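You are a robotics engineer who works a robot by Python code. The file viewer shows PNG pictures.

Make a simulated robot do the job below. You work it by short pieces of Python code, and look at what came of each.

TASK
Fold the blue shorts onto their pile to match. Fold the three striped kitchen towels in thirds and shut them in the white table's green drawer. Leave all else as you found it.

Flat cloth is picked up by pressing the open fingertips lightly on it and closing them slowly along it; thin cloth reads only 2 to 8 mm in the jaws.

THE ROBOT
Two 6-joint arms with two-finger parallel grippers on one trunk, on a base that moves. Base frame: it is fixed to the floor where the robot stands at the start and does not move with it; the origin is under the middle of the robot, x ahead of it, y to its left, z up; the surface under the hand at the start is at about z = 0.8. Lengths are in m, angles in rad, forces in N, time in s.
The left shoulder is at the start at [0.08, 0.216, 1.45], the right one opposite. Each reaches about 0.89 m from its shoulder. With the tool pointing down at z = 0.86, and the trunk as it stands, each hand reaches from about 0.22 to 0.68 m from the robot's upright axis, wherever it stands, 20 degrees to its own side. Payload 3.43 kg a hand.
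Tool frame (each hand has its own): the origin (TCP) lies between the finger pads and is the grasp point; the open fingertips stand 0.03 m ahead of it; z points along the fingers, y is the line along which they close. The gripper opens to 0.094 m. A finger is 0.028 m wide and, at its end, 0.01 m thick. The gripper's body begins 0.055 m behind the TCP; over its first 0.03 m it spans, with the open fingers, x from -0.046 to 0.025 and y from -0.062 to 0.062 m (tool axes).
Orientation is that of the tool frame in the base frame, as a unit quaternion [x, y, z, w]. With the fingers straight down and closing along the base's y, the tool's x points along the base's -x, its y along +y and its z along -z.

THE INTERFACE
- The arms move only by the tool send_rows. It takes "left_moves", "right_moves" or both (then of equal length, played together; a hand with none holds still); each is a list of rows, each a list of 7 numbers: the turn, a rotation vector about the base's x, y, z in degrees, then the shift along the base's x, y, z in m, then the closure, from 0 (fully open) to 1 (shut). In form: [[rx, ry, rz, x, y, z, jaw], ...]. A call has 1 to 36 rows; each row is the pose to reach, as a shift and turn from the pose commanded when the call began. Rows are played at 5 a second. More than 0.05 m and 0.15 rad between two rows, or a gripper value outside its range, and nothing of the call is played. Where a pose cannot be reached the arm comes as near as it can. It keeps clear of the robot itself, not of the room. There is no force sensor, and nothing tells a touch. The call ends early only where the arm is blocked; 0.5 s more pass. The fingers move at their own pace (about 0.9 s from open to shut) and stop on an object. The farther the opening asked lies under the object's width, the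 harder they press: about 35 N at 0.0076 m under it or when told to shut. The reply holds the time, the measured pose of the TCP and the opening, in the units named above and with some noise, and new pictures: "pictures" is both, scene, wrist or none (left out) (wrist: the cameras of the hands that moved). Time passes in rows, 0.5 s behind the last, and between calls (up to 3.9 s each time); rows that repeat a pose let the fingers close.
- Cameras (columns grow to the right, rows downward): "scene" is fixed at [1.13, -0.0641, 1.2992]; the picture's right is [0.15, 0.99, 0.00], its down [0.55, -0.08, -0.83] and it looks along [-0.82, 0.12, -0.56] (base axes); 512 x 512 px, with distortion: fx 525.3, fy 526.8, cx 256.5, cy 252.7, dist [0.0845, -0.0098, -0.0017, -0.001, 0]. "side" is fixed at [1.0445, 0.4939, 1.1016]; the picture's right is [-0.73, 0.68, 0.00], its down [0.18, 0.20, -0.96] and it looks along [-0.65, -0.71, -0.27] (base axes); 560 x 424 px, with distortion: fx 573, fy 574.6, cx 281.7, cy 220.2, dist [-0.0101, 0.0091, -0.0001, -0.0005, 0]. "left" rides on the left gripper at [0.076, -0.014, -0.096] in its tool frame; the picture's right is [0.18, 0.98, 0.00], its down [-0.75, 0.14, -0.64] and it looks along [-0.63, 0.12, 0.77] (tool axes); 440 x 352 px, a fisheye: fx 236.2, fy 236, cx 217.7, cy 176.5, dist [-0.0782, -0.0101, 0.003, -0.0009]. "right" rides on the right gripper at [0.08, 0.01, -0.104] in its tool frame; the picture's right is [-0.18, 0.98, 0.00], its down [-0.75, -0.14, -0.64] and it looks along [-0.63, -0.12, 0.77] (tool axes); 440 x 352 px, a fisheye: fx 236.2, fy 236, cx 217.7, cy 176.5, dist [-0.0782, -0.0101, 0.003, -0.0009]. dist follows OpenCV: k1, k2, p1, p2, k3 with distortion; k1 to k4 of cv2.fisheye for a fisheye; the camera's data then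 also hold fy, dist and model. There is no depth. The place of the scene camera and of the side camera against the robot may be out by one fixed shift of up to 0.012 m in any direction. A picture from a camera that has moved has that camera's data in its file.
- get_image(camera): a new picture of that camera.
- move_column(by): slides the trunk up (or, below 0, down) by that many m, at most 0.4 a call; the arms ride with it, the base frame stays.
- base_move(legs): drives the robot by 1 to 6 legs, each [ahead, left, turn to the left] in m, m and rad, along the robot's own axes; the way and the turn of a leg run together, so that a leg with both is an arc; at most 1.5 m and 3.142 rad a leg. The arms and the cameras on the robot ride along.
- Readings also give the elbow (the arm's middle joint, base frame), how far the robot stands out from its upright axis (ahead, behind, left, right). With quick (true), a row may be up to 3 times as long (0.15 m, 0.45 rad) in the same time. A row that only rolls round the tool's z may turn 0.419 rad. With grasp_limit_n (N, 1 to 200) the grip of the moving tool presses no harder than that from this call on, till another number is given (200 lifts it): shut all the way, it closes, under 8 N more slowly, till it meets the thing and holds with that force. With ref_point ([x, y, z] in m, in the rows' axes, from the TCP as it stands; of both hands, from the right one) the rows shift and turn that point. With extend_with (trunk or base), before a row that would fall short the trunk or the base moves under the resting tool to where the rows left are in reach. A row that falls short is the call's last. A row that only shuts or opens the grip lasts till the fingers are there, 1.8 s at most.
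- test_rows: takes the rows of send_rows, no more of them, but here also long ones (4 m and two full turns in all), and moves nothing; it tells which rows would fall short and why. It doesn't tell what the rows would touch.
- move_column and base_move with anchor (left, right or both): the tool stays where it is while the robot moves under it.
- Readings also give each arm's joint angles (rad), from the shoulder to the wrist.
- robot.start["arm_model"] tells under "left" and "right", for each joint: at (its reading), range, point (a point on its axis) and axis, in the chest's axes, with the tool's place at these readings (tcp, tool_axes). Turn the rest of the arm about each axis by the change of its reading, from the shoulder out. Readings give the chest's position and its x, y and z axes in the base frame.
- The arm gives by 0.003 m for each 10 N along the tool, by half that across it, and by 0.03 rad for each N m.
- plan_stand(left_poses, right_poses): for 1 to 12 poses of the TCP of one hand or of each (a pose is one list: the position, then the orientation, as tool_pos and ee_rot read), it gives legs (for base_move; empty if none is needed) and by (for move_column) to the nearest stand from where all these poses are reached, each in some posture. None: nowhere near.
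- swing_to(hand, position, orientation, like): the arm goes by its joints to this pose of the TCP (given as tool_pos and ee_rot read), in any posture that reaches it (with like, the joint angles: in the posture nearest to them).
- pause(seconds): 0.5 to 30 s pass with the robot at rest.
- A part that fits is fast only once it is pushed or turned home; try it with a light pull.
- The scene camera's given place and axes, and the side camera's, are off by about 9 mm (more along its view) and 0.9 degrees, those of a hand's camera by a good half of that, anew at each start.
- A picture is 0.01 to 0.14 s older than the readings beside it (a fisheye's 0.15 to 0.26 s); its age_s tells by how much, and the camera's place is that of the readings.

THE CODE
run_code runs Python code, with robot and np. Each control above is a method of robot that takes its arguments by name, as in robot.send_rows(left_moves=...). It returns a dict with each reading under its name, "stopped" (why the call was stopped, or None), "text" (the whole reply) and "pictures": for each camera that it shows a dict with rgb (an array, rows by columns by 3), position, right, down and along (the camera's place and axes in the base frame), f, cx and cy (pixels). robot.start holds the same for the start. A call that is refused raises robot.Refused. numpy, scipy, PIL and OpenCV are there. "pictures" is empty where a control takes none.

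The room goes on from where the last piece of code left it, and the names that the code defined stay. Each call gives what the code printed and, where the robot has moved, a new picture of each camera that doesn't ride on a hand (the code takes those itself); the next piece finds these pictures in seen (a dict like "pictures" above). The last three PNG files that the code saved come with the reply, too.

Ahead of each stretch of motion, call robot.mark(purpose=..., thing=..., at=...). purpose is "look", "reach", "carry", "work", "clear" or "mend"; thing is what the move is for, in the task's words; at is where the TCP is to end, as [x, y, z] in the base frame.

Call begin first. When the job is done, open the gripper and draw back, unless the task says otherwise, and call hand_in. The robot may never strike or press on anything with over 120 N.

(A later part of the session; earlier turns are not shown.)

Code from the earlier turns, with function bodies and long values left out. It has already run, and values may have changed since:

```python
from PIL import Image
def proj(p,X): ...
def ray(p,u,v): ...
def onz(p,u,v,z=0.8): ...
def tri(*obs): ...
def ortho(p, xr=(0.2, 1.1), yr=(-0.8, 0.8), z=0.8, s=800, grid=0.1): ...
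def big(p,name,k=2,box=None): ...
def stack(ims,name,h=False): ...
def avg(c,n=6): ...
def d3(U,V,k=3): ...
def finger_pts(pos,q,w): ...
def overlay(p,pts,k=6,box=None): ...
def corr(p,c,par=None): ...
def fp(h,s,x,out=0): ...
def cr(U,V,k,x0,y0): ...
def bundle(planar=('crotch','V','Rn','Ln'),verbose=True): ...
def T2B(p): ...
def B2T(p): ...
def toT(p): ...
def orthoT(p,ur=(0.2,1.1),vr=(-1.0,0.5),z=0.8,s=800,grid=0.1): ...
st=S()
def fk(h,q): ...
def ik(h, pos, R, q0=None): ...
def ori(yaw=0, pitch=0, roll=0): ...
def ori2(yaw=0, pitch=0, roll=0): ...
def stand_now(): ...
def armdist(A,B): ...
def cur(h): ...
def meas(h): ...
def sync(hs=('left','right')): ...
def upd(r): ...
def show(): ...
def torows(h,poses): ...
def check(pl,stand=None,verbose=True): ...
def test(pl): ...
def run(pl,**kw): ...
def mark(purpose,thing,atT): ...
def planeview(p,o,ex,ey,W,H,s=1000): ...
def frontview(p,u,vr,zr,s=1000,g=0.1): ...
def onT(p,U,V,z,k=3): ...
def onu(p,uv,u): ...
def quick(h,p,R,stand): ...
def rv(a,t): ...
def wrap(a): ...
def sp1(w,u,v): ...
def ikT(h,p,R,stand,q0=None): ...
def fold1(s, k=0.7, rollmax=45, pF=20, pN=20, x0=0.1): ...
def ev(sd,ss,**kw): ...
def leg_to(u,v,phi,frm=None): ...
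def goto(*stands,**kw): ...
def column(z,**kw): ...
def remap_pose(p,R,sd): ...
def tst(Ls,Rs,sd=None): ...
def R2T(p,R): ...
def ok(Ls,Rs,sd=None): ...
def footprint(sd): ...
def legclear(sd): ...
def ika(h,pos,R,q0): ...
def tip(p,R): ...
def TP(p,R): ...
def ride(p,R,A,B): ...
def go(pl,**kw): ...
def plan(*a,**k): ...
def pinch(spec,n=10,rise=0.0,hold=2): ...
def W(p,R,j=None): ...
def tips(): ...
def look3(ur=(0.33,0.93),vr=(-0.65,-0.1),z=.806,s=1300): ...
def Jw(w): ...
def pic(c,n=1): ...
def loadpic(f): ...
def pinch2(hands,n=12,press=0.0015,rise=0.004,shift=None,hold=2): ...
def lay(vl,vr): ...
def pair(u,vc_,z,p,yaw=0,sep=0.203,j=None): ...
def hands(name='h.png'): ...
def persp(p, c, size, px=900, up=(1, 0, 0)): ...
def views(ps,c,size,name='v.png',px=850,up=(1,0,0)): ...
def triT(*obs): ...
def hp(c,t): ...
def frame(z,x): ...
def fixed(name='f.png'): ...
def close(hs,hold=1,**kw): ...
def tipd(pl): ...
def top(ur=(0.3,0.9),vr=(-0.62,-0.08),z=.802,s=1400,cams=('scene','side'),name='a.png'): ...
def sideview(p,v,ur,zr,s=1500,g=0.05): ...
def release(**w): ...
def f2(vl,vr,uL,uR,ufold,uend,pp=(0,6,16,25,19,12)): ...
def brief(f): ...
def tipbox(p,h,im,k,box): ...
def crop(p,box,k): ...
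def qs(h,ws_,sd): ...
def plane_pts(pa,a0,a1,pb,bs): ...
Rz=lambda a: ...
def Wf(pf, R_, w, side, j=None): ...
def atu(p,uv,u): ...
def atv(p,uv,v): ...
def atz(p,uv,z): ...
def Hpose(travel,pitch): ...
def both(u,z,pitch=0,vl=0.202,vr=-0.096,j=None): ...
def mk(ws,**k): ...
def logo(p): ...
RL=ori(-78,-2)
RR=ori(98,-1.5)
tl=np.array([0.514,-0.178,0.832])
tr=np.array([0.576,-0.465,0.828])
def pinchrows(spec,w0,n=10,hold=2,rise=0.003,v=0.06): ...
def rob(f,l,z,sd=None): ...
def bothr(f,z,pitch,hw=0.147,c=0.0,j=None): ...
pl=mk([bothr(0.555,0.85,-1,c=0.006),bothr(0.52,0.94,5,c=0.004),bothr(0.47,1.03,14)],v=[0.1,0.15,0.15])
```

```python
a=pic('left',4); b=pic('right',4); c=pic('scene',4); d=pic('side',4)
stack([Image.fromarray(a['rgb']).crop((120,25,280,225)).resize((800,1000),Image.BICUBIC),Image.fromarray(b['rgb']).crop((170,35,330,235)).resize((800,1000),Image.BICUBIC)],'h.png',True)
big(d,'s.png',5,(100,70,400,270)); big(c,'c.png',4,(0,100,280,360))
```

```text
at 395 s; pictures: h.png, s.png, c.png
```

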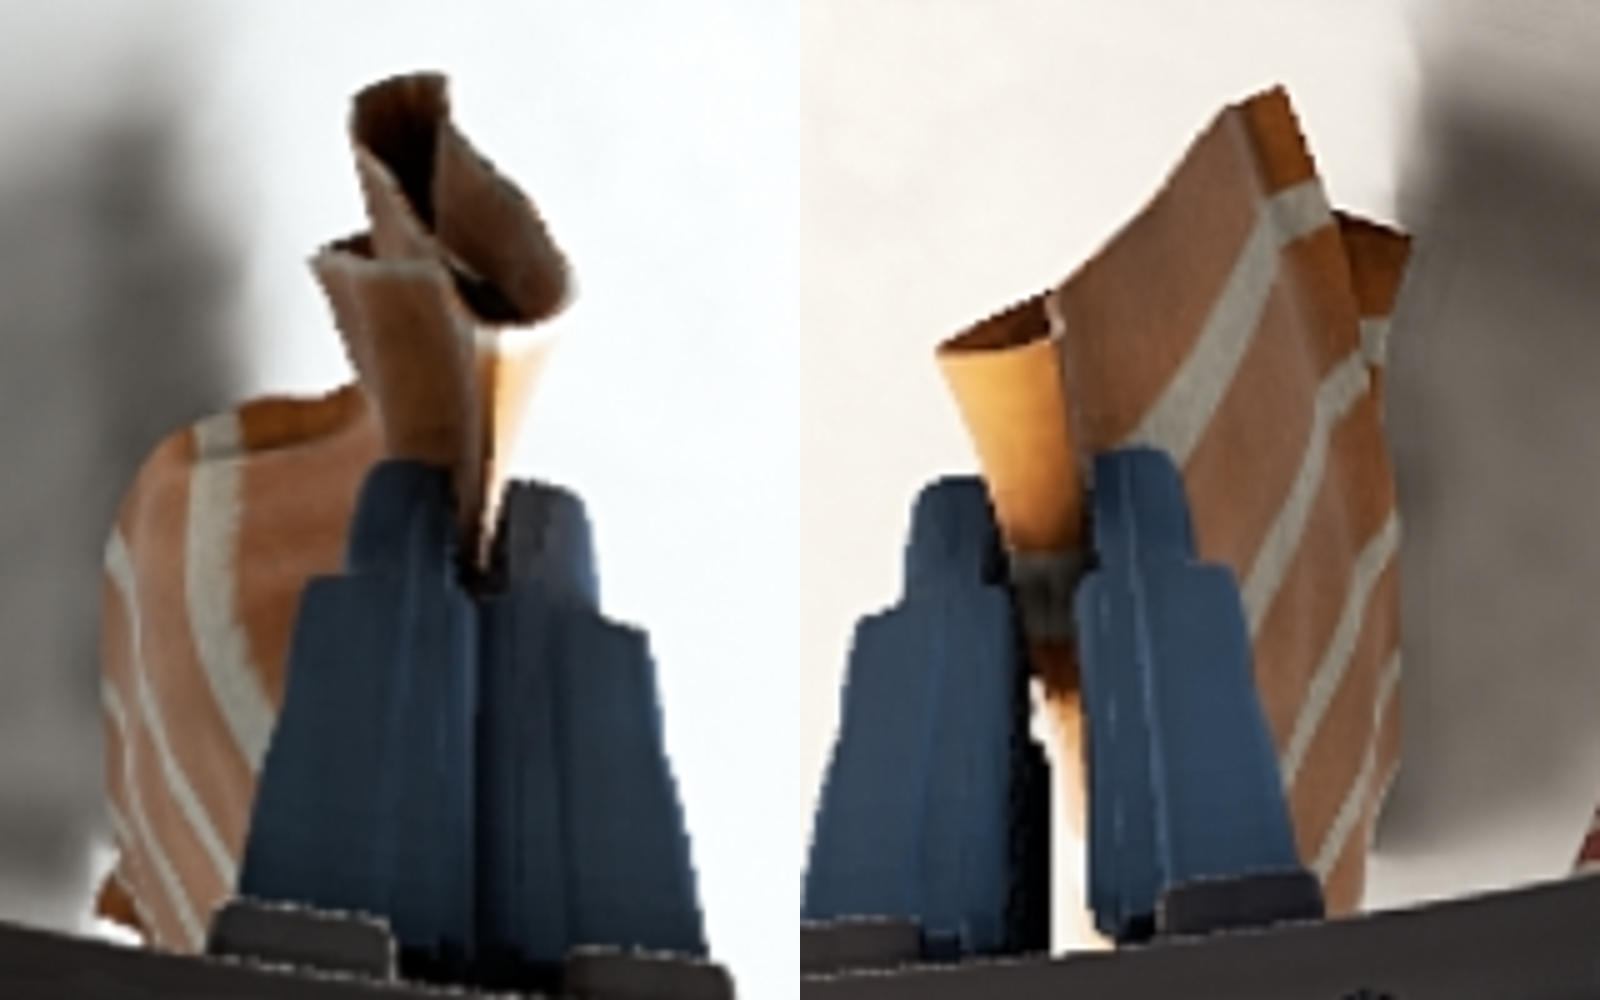

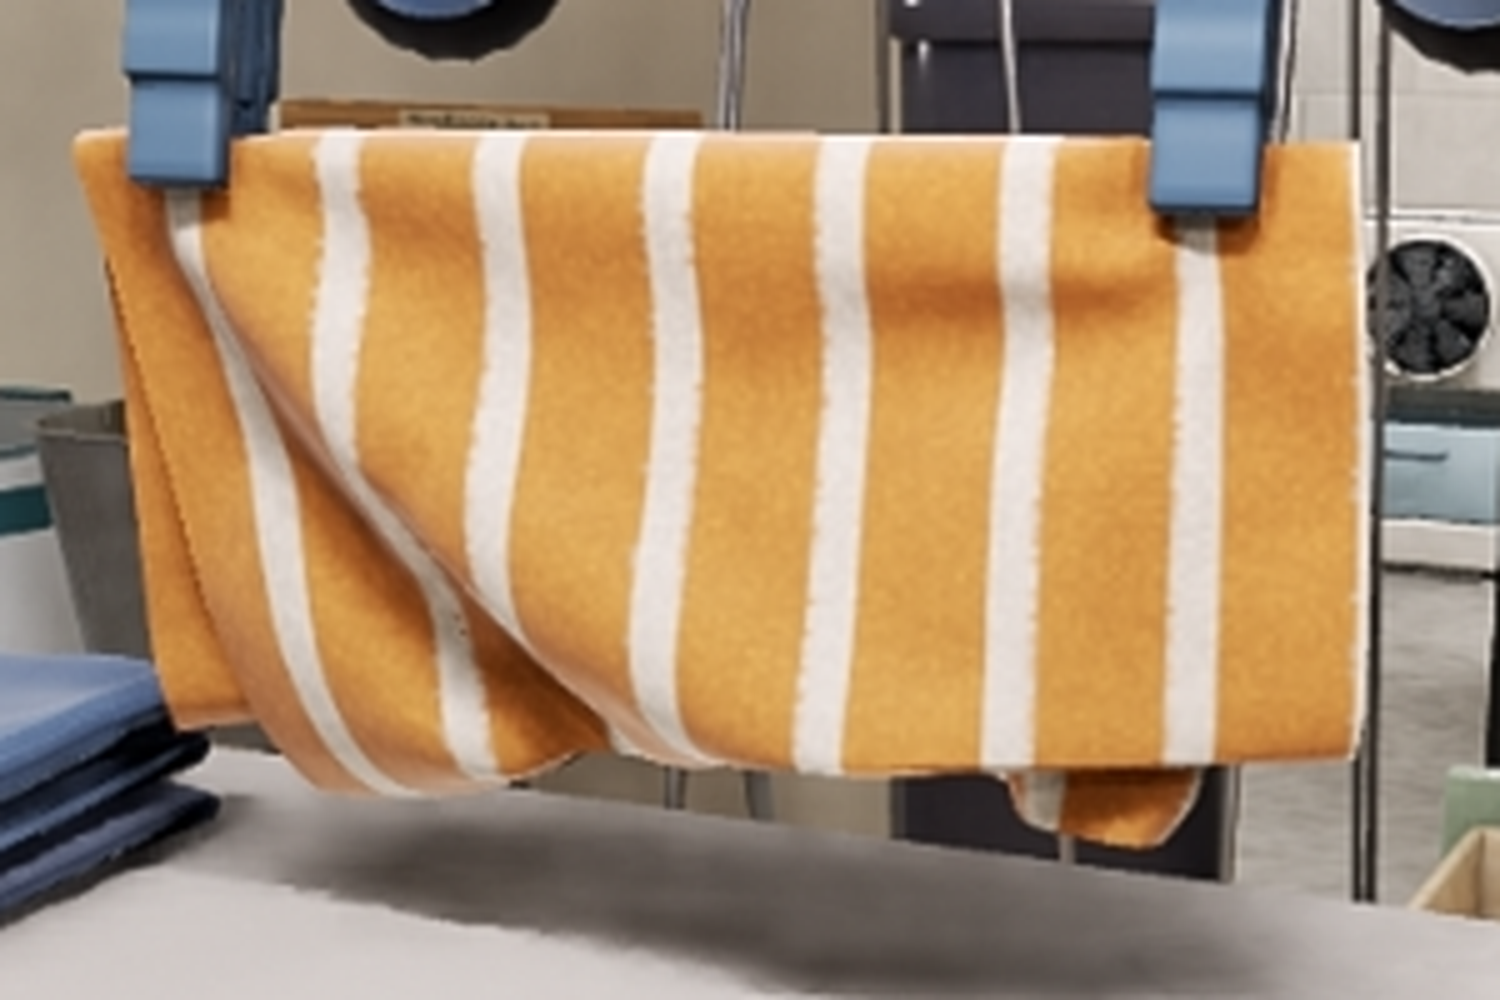

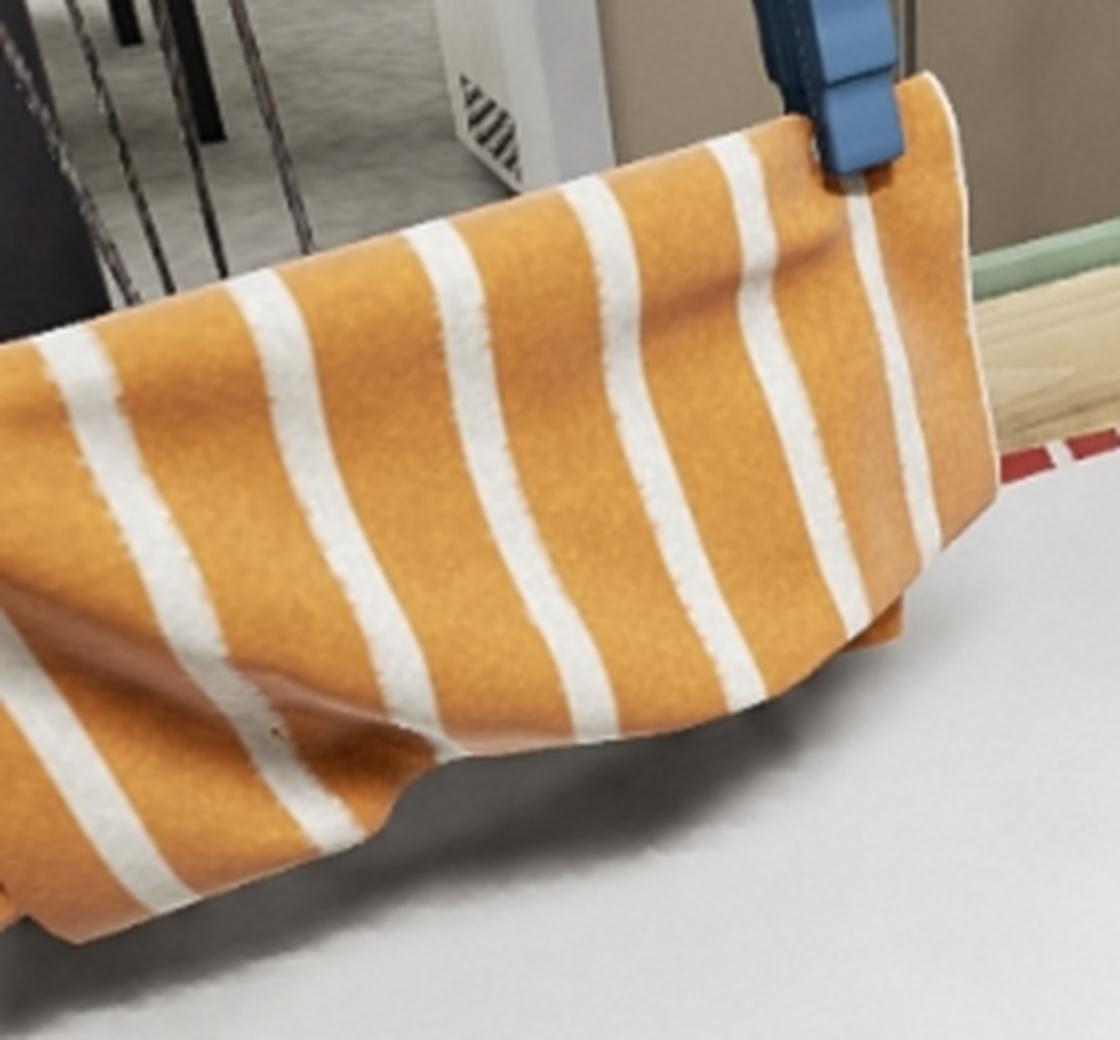

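```python
print('second corner',triT((a,140,205),(b,291,82)))
print('flap right corner', triT((b,170+480/5,35+88/5),(d,100+178/5,70+728/5)))
print('side pts'); 
for px in [(178,728),(320,790),(430,797),(600,750),(820,772),(1355,757),(1150,848),(75,135),(1357,143)]:
    q=(100+px[0]/5,70+px[1]/5); print(px,atu(d,q,0.46).round(3),atu(d,q,0.42).round(3))
print('bottom fold right end',triT((d,100+320/5,70+790/5),(c,80/4,100+942/4)))
print('bottom fold kink',triT((d,100+600/5,70+750/5),(c,435/4,100+765/4)))
print('bottom fold left end',triT((d,100+1355/5,70+757/5),(c,1000/4,100+490/4)))
print('flap left',triT((d,100+1150/5,70+848/5),(c,900/4,100+637/4)))
for z in (0.85,0.87,0.83): print(z,atz(b,(291,82),z).round(3),atz(b,(266,52.6),z).round(3))
```

```text
second corner (array([ 0.4203, -0.4713,  0.8367]), [0.0013, 0.0013])
flap right corner (array([ 0.4585, -0.5162,  0.862 ]), [0.0014, 0.0014])
side pts
(178, 728) [ 0.46  -0.517  0.862] [ 0.42  -0.549  0.848]
(320, 790) [ 0.46  -0.464  0.848] [ 0.42  -0.493  0.834]
(430, 797) [ 0.46  -0.424  0.851] [ 0.42  -0.451  0.836]
(600, 750) [ 0.46  -0.365  0.872] [ 0.42  -0.388  0.859]
(820, 772) [ 0.46  -0.294  0.874] [ 0.42  -0.313  0.861]
(1355, 757) [ 0.46  -0.139  0.896] [ 0.42  -0.15   0.884]
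(1150, 848) [ 0.46  -0.195  0.864] [ 0.42  -0.208  0.851]
(75, 135) [ 0.46  -0.539  1.044] [ 0.42  -0.572  1.04 ]
(1357, 143) [ 0.46  -0.146  1.052] [ 0.42  -0.156  1.049]
bottom fold right end (array([ 0.439 , -0.4798,  0.8401]), [0.0004, 0.0004])
bottom fold kink (array([ 0.4522, -0.3688,  0.8703]), [0.0006, 0.0006])
bottom fold left end (array([ 0.4343, -0.1447,  0.8912]), [0.0027, 0.0027])
flap left (array([ 0.453 , -0.198 ,  0.8605]), [0.0014, 0.0014])
0.85 [ 0.423 -0.475  0.85 ] [ 0.458 -0.513  0.85 ]
0.87 [ 0.424 -0.482  0.87 ] [ 0.457 -0.517  0.87 ]
0.83 [ 0.421 -0.469  0.83 ] [ 0.459 -0.509  0.83 ]
at 395 s; pictures: none, as the robot has not moved
```

```python
mark('mend','orange striped towel',rob(0.595,-0.147,0.835))
pl=mk([bothr(0.415,1.0,13),bothr(0.405,0.975,10),bothr(0.47,0.925,6),bothr(0.55,0.86,2),bothr(0.595,0.810,0)],v=[0.12,0.1,0.12,0.12,0.1])
if go(pl): tips(); hands('h.png'); fixed('f.png')
```

```text
every row is in reach
t 399.3 stopped None stand [-0.0113 -0.4193  9.5979  1.4605]
left T [ 0.5508 -0.1737  0.8427] err [-0.0001  0.0015  0.0027] rot err 0.4 w 0.0046 q [-0.13  0.57  0.    0.7   0.   -1.27 -1.44]
right T [ 0.5981 -0.4639  0.8414] err [-0.0018  0.0012  0.0014] rot err 0.4 w 0.0114 q [-0.14  0.56  0.    0.72 -0.   -1.27 -1.43]
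left tip [ 0.551  -0.1737  0.8127] z [ 0.0069 -0.0022 -1.    ] y [0.9859 0.167  0.0064]
right tip [ 0.5983 -0.464   0.8114] z [ 0.0069 -0.0022 -1.    ] y [-0.9859 -0.167  -0.0064]
at 399 s; pictures: scene, side, h.png, f.png
```

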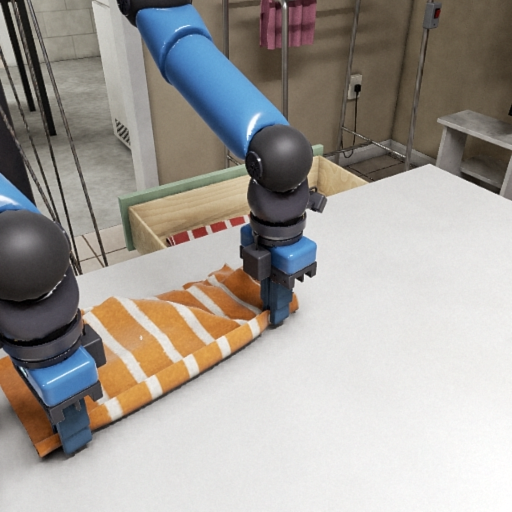

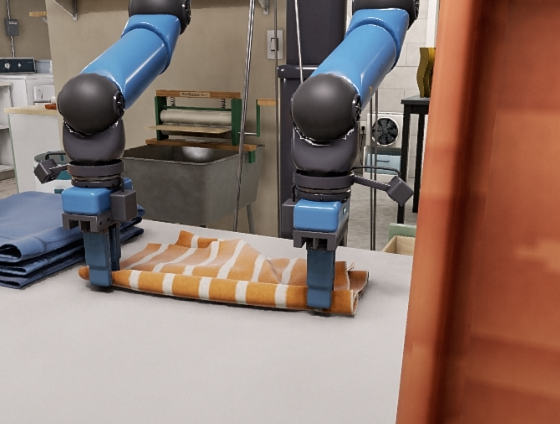

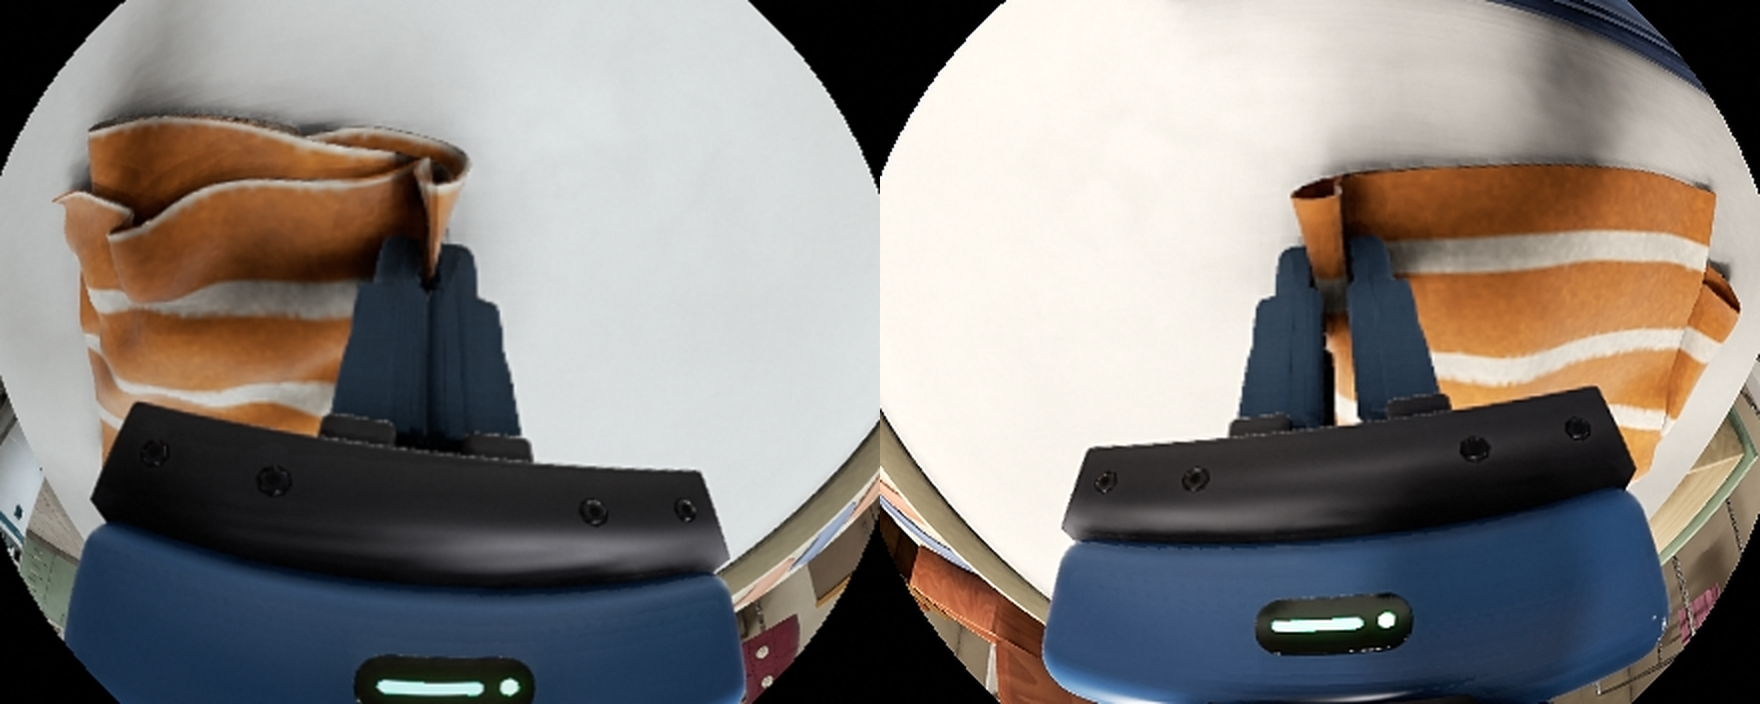

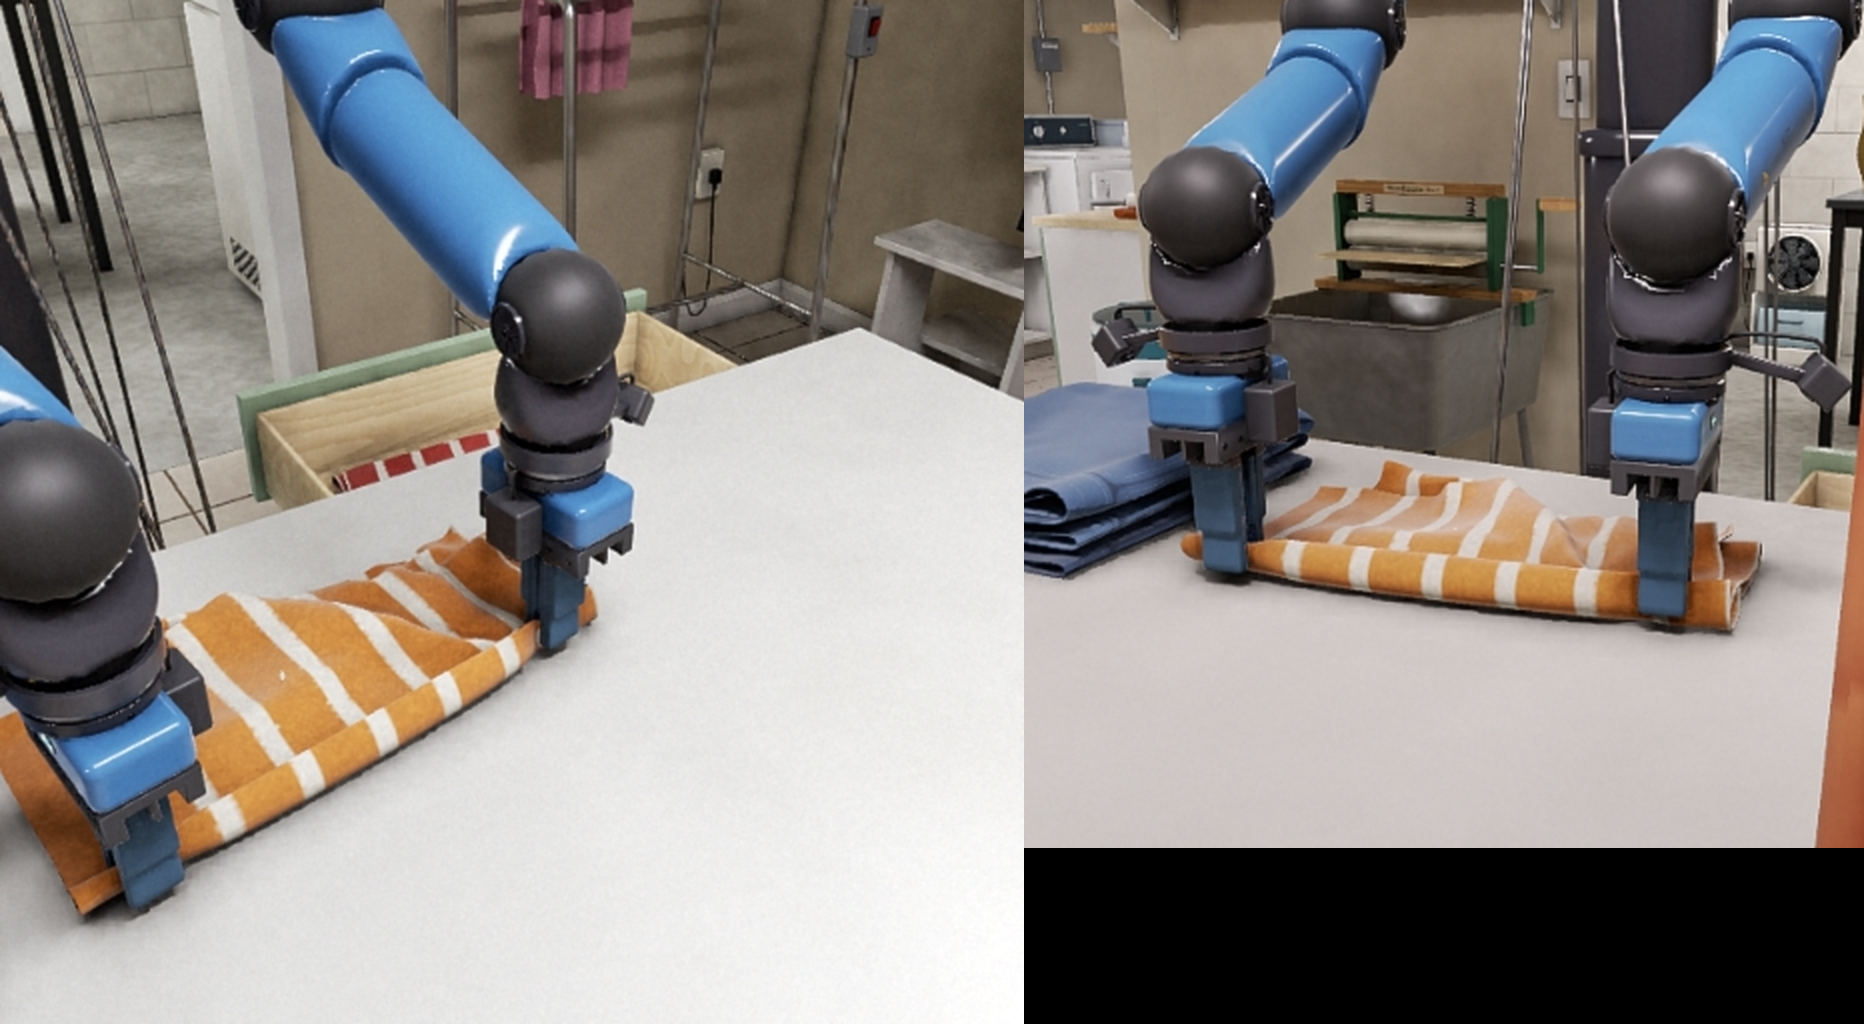

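```python
mark('mend','orange striped towel',rob(0.43,-0.17,0.91))
if release(left=0.034,right=0.034):
    pl=mk([bothr(0.595,0.85,0),bothr(0.53,0.885,2,hw=0.155),bothr(0.46,0.885,4,hw=0.16,c=-0.01,j=Jw(0.04))],v=[0.12,0.2,0.2])
    if go(pl):
        tips(); a=pic('left',3); b=pic('right',3); hands('h.png')
        stack([orthoT(a,(0.30,0.64),(-0.36,-0.08),0.806,2400,0.02),orthoT(b,(0.30,0.64),(-0.58,-0.30),0.806,2400,0.02)],'o.png',True); print(logo(b))
        top((0.3,0.66),(-0.6,-0.08),0.806,1700,name='a.png')
```

```text
t 400.2 stopped None stand [-0.0113 -0.4193  9.5979  1.4604]
left T [ 0.5492 -0.1736  0.84  ] err [-0.0017  0.0016  0.    ] rot err 0.3 w 0.0334 q [-0.13  0.57  0.    0.7   0.   -1.26 -1.44]
right T [ 0.5984 -0.4637  0.841 ] err [-0.0015  0.0014  0.001 ] rot err 0.4 w 0.0346 q [-0.14  0.56  0.    0.72 -0.   -1.27 -1.43]
every row is in reach
t 402.4 stopped None stand [-0.0113 -0.4193  9.5979  1.4606]
left T [ 0.4143 -0.1937  0.9149] err [-0.0009  0.0014 -0.    ] rot err 0.2 w 0.0395 q [-0.18  0.04  0.    1.71 -0.01 -1.68 -1.4 ]
right T [ 0.4674 -0.5094  0.9161] err [-0.0012  0.0013  0.0012] rot err 0.3 w 0.0403 q [-0.13  0.02  0.    1.73 -0.01 -1.68 -1.44]
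left tip [ 0.4163 -0.1934  0.885 ] z [ 0.0669  0.0121 -0.9977] y [0.9834 0.1683 0.068 ]
right tip [ 0.4696 -0.5091  0.8862] z [ 0.0721  0.0086 -0.9974] y [-0.9833 -0.1666 -0.0726]
[(np.float64(242.6), np.float64(317.2), 42), (np.float64(209.1), np.float64(318.9), 213)]
at 402 s; pictures: scene, side, h.png, o.png, a.png
```

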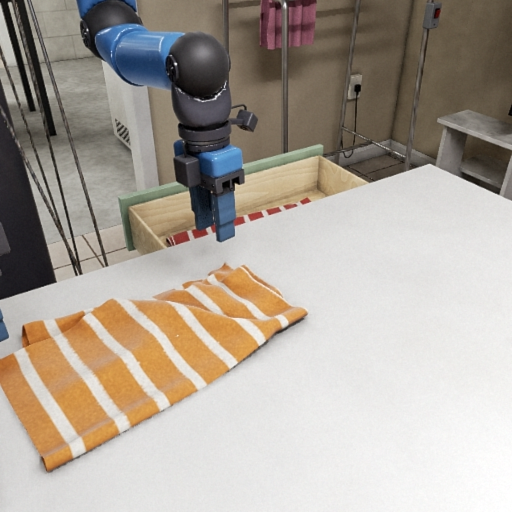

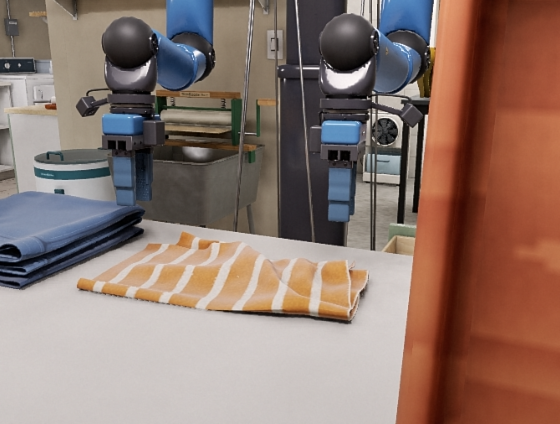

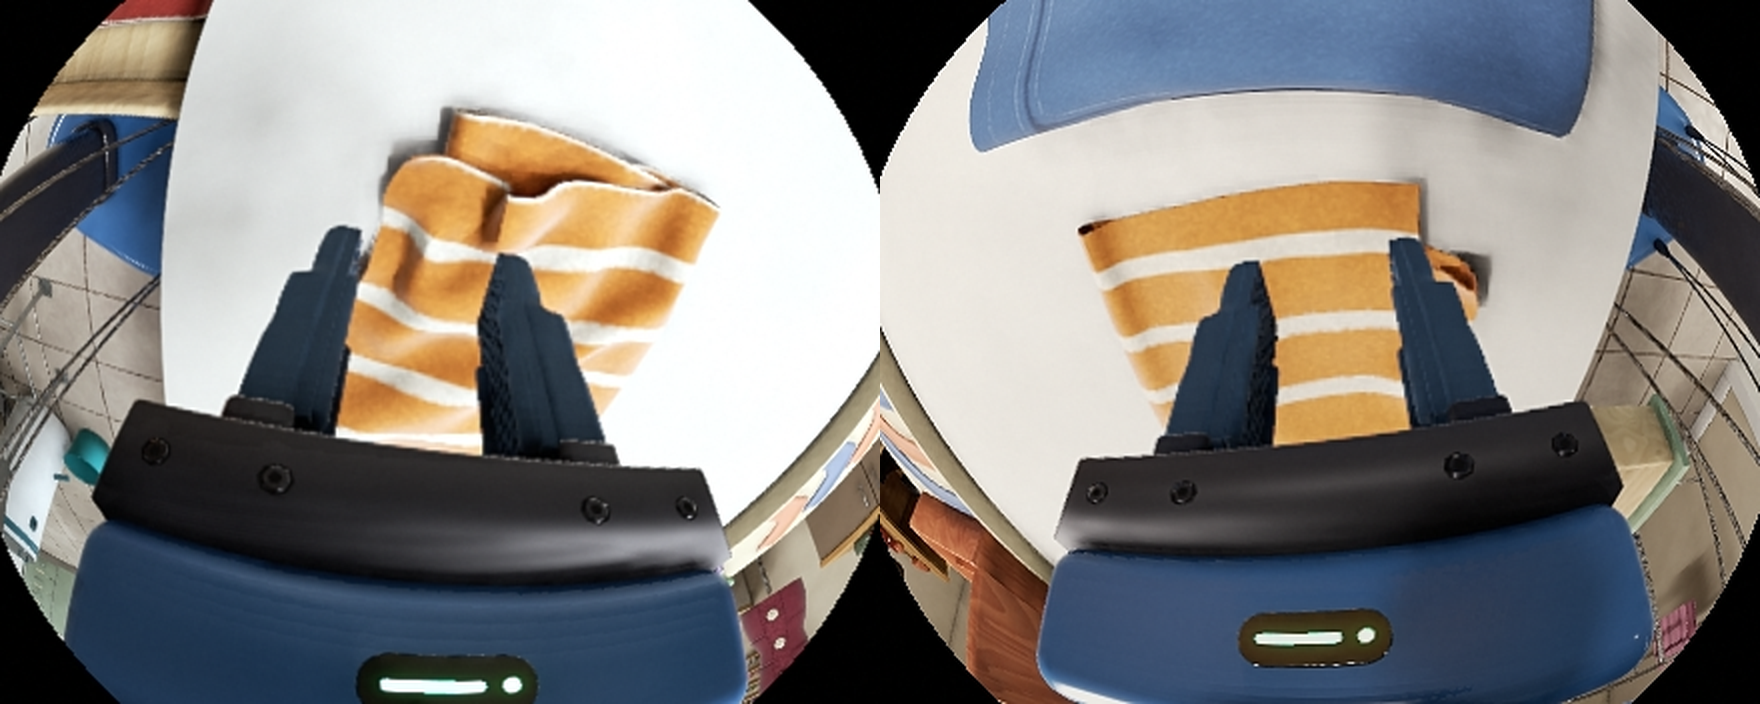

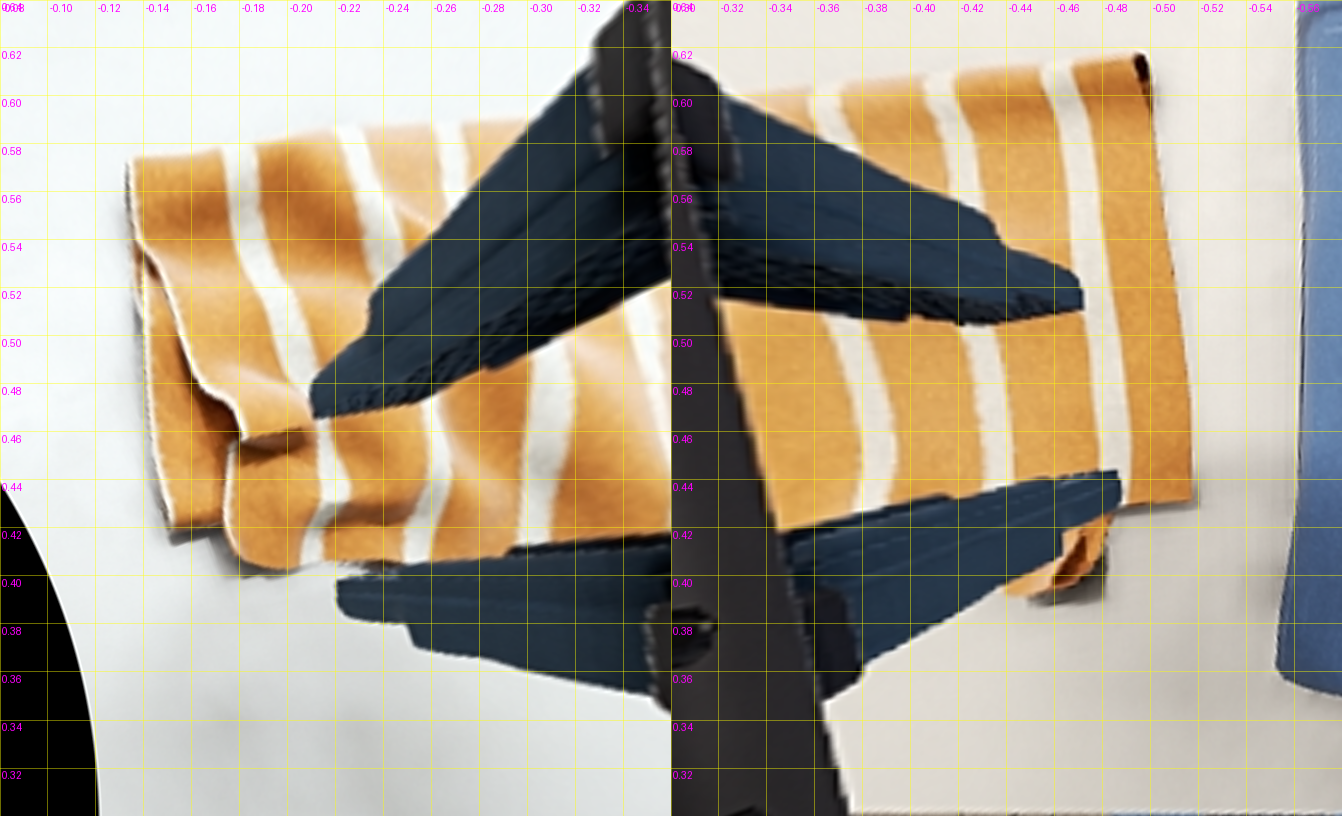

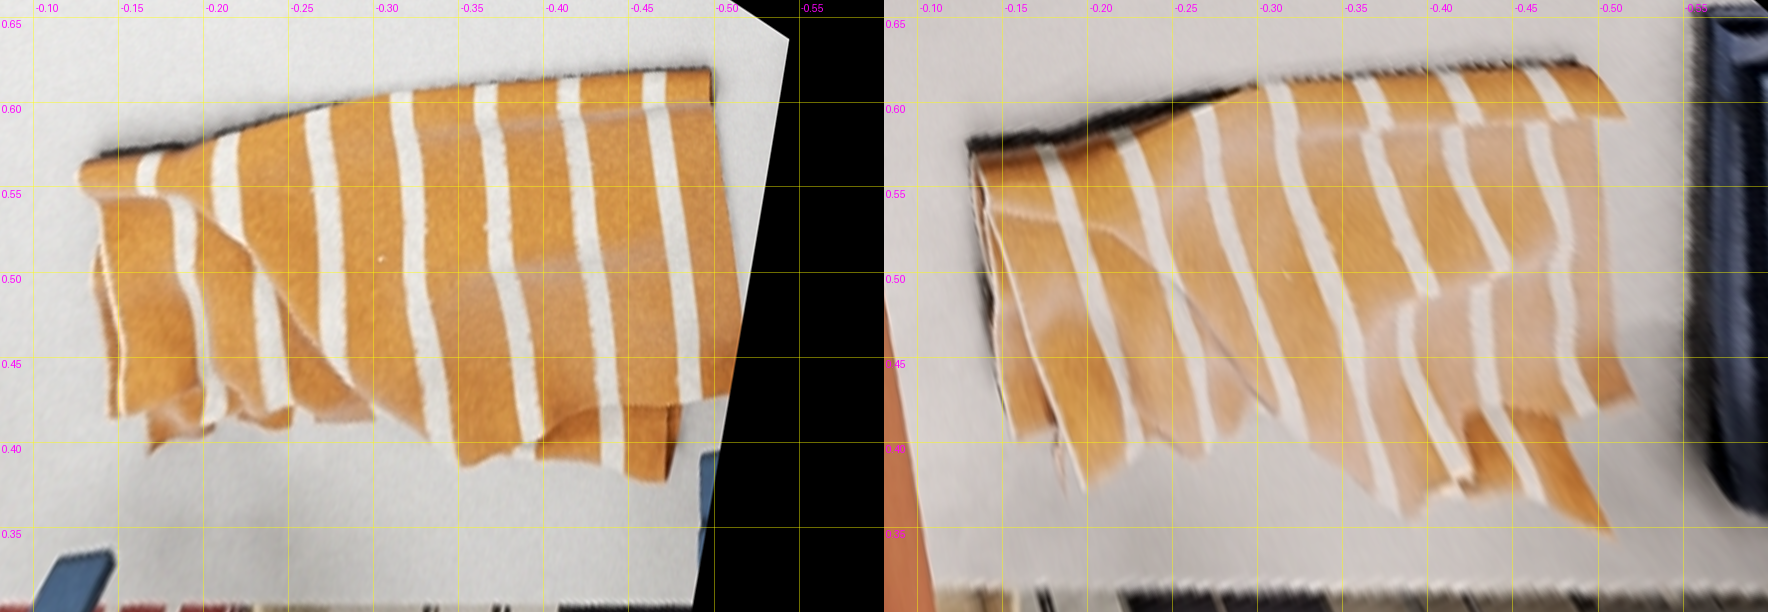

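```python
c=pic('scene',5); d=pic('side',5); a=pic('left',5); b=pic('right',5)
vs=views([a,c,d],[0.425,-0.19,0.815],0.2,'v.png',650)
vs2=views([b,c,d],[0.425,-0.48,0.81],0.2,'w.png',650)
```

```text
at 402 s; pictures: v.png, w.png
```

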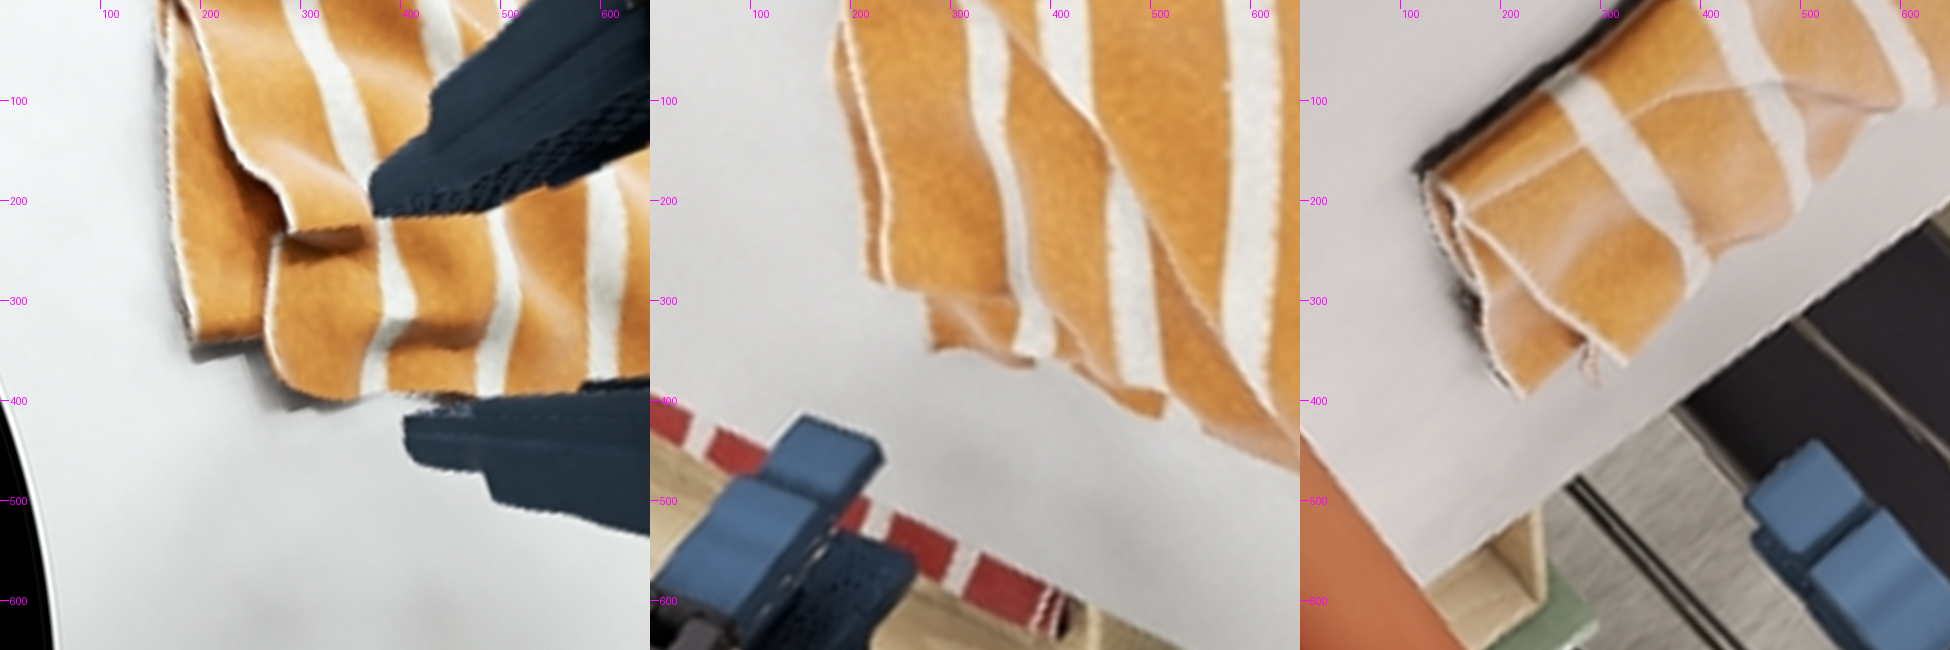

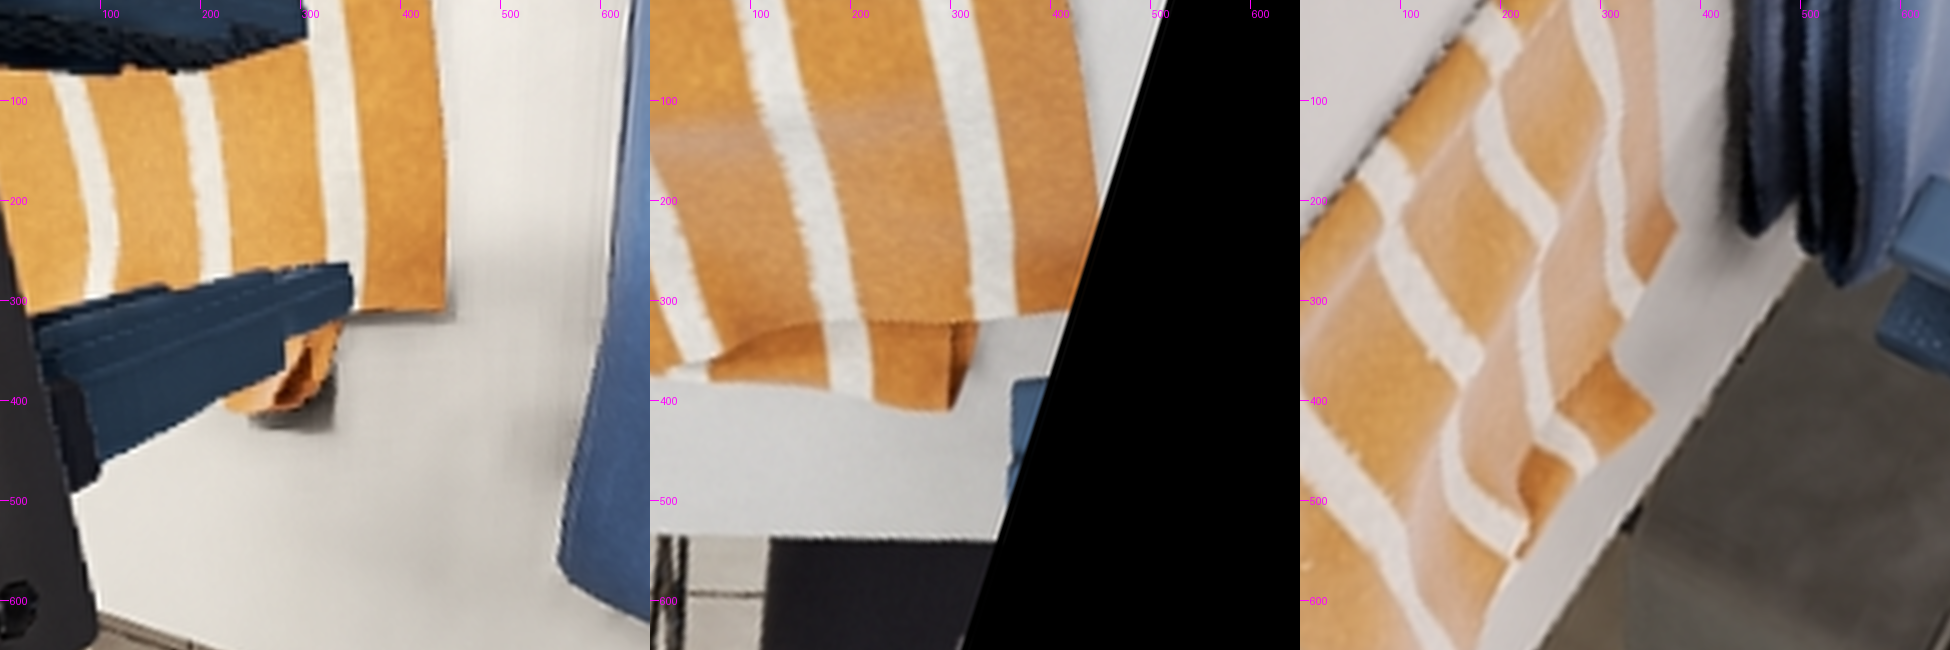

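```python
l,s,e=vs
print('ridge',triT((l,295,232),(s,235,283),(e,328,362)))
print('F1 left end',triT((l,195,340),(s,215,272),(e,222,398)))
for q in [(335,398),(300,385),(280,365),(270,330)]:
    print('corner',q,triT((l,*q),(s,281,351),(e,297,385)))
print('stripe at edge',triT((l,372,397),(s,385,360)))
print('stripe2 at edge',triT((l,490,398),(s,495,400)))
r_,s2,e2=vs2
print('right corner',triT((r_,445,308),(e2,378,230)), 'stripe',triT((s2,345,318),(e2,332,302)), 'F1 right',triT((r_,285,410),(s2,300,408),(e2,355,410)))
im=Image.fromarray(l['rgb']).crop((200,180,520,440)).resize((1280,1040),Image.BICUBIC); im.save('l.png')
big(d,'s.png',10,(310,240,400,330))
big(c,'c.png',10,(190,250,280,320))
```

```text
ridge (array([ 0.4487, -0.1736,  0.8347]), [0.0021, 0.003, 0.0018])
F1 left end (array([ 0.4206, -0.1499,  0.8123]), [0.0024, 0.0034, 0.0016])
corner (335, 398) (array([ 0.4049, -0.181 ,  0.8198]), [0.0104, 0.0063, 0.0049])
corner (300, 385) (array([ 0.4067, -0.1775,  0.8189]), [0.0035, 0.0024, 0.0016])
corner (280, 365) (array([ 0.4104, -0.1755,  0.8198]), [0.0011, 0.0015, 0.0008])
corner (270, 330) (array([ 0.4175, -0.1743,  0.8229]), [0.0048, 0.0058, 0.0015])
stripe at edge (array([ 0.4058, -0.2075,  0.8045]), [0.0029, 0.0029])
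stripe2 at edge (array([ 0.4081, -0.2483,  0.8058]), [0.0056, 0.0056])
right corner (array([ 0.4318, -0.5174,  0.8083]), [0.0007, 0.0007]) stripe (array([ 0.428 , -0.4865,  0.8092]), [0.0004, 0.0004]) F1 right (array([ 0.4002, -0.473 ,  0.824 ]), [0.0009, 0.0007, 0.0011])
at 402 s; pictures: l.png, s.png, c.png
```

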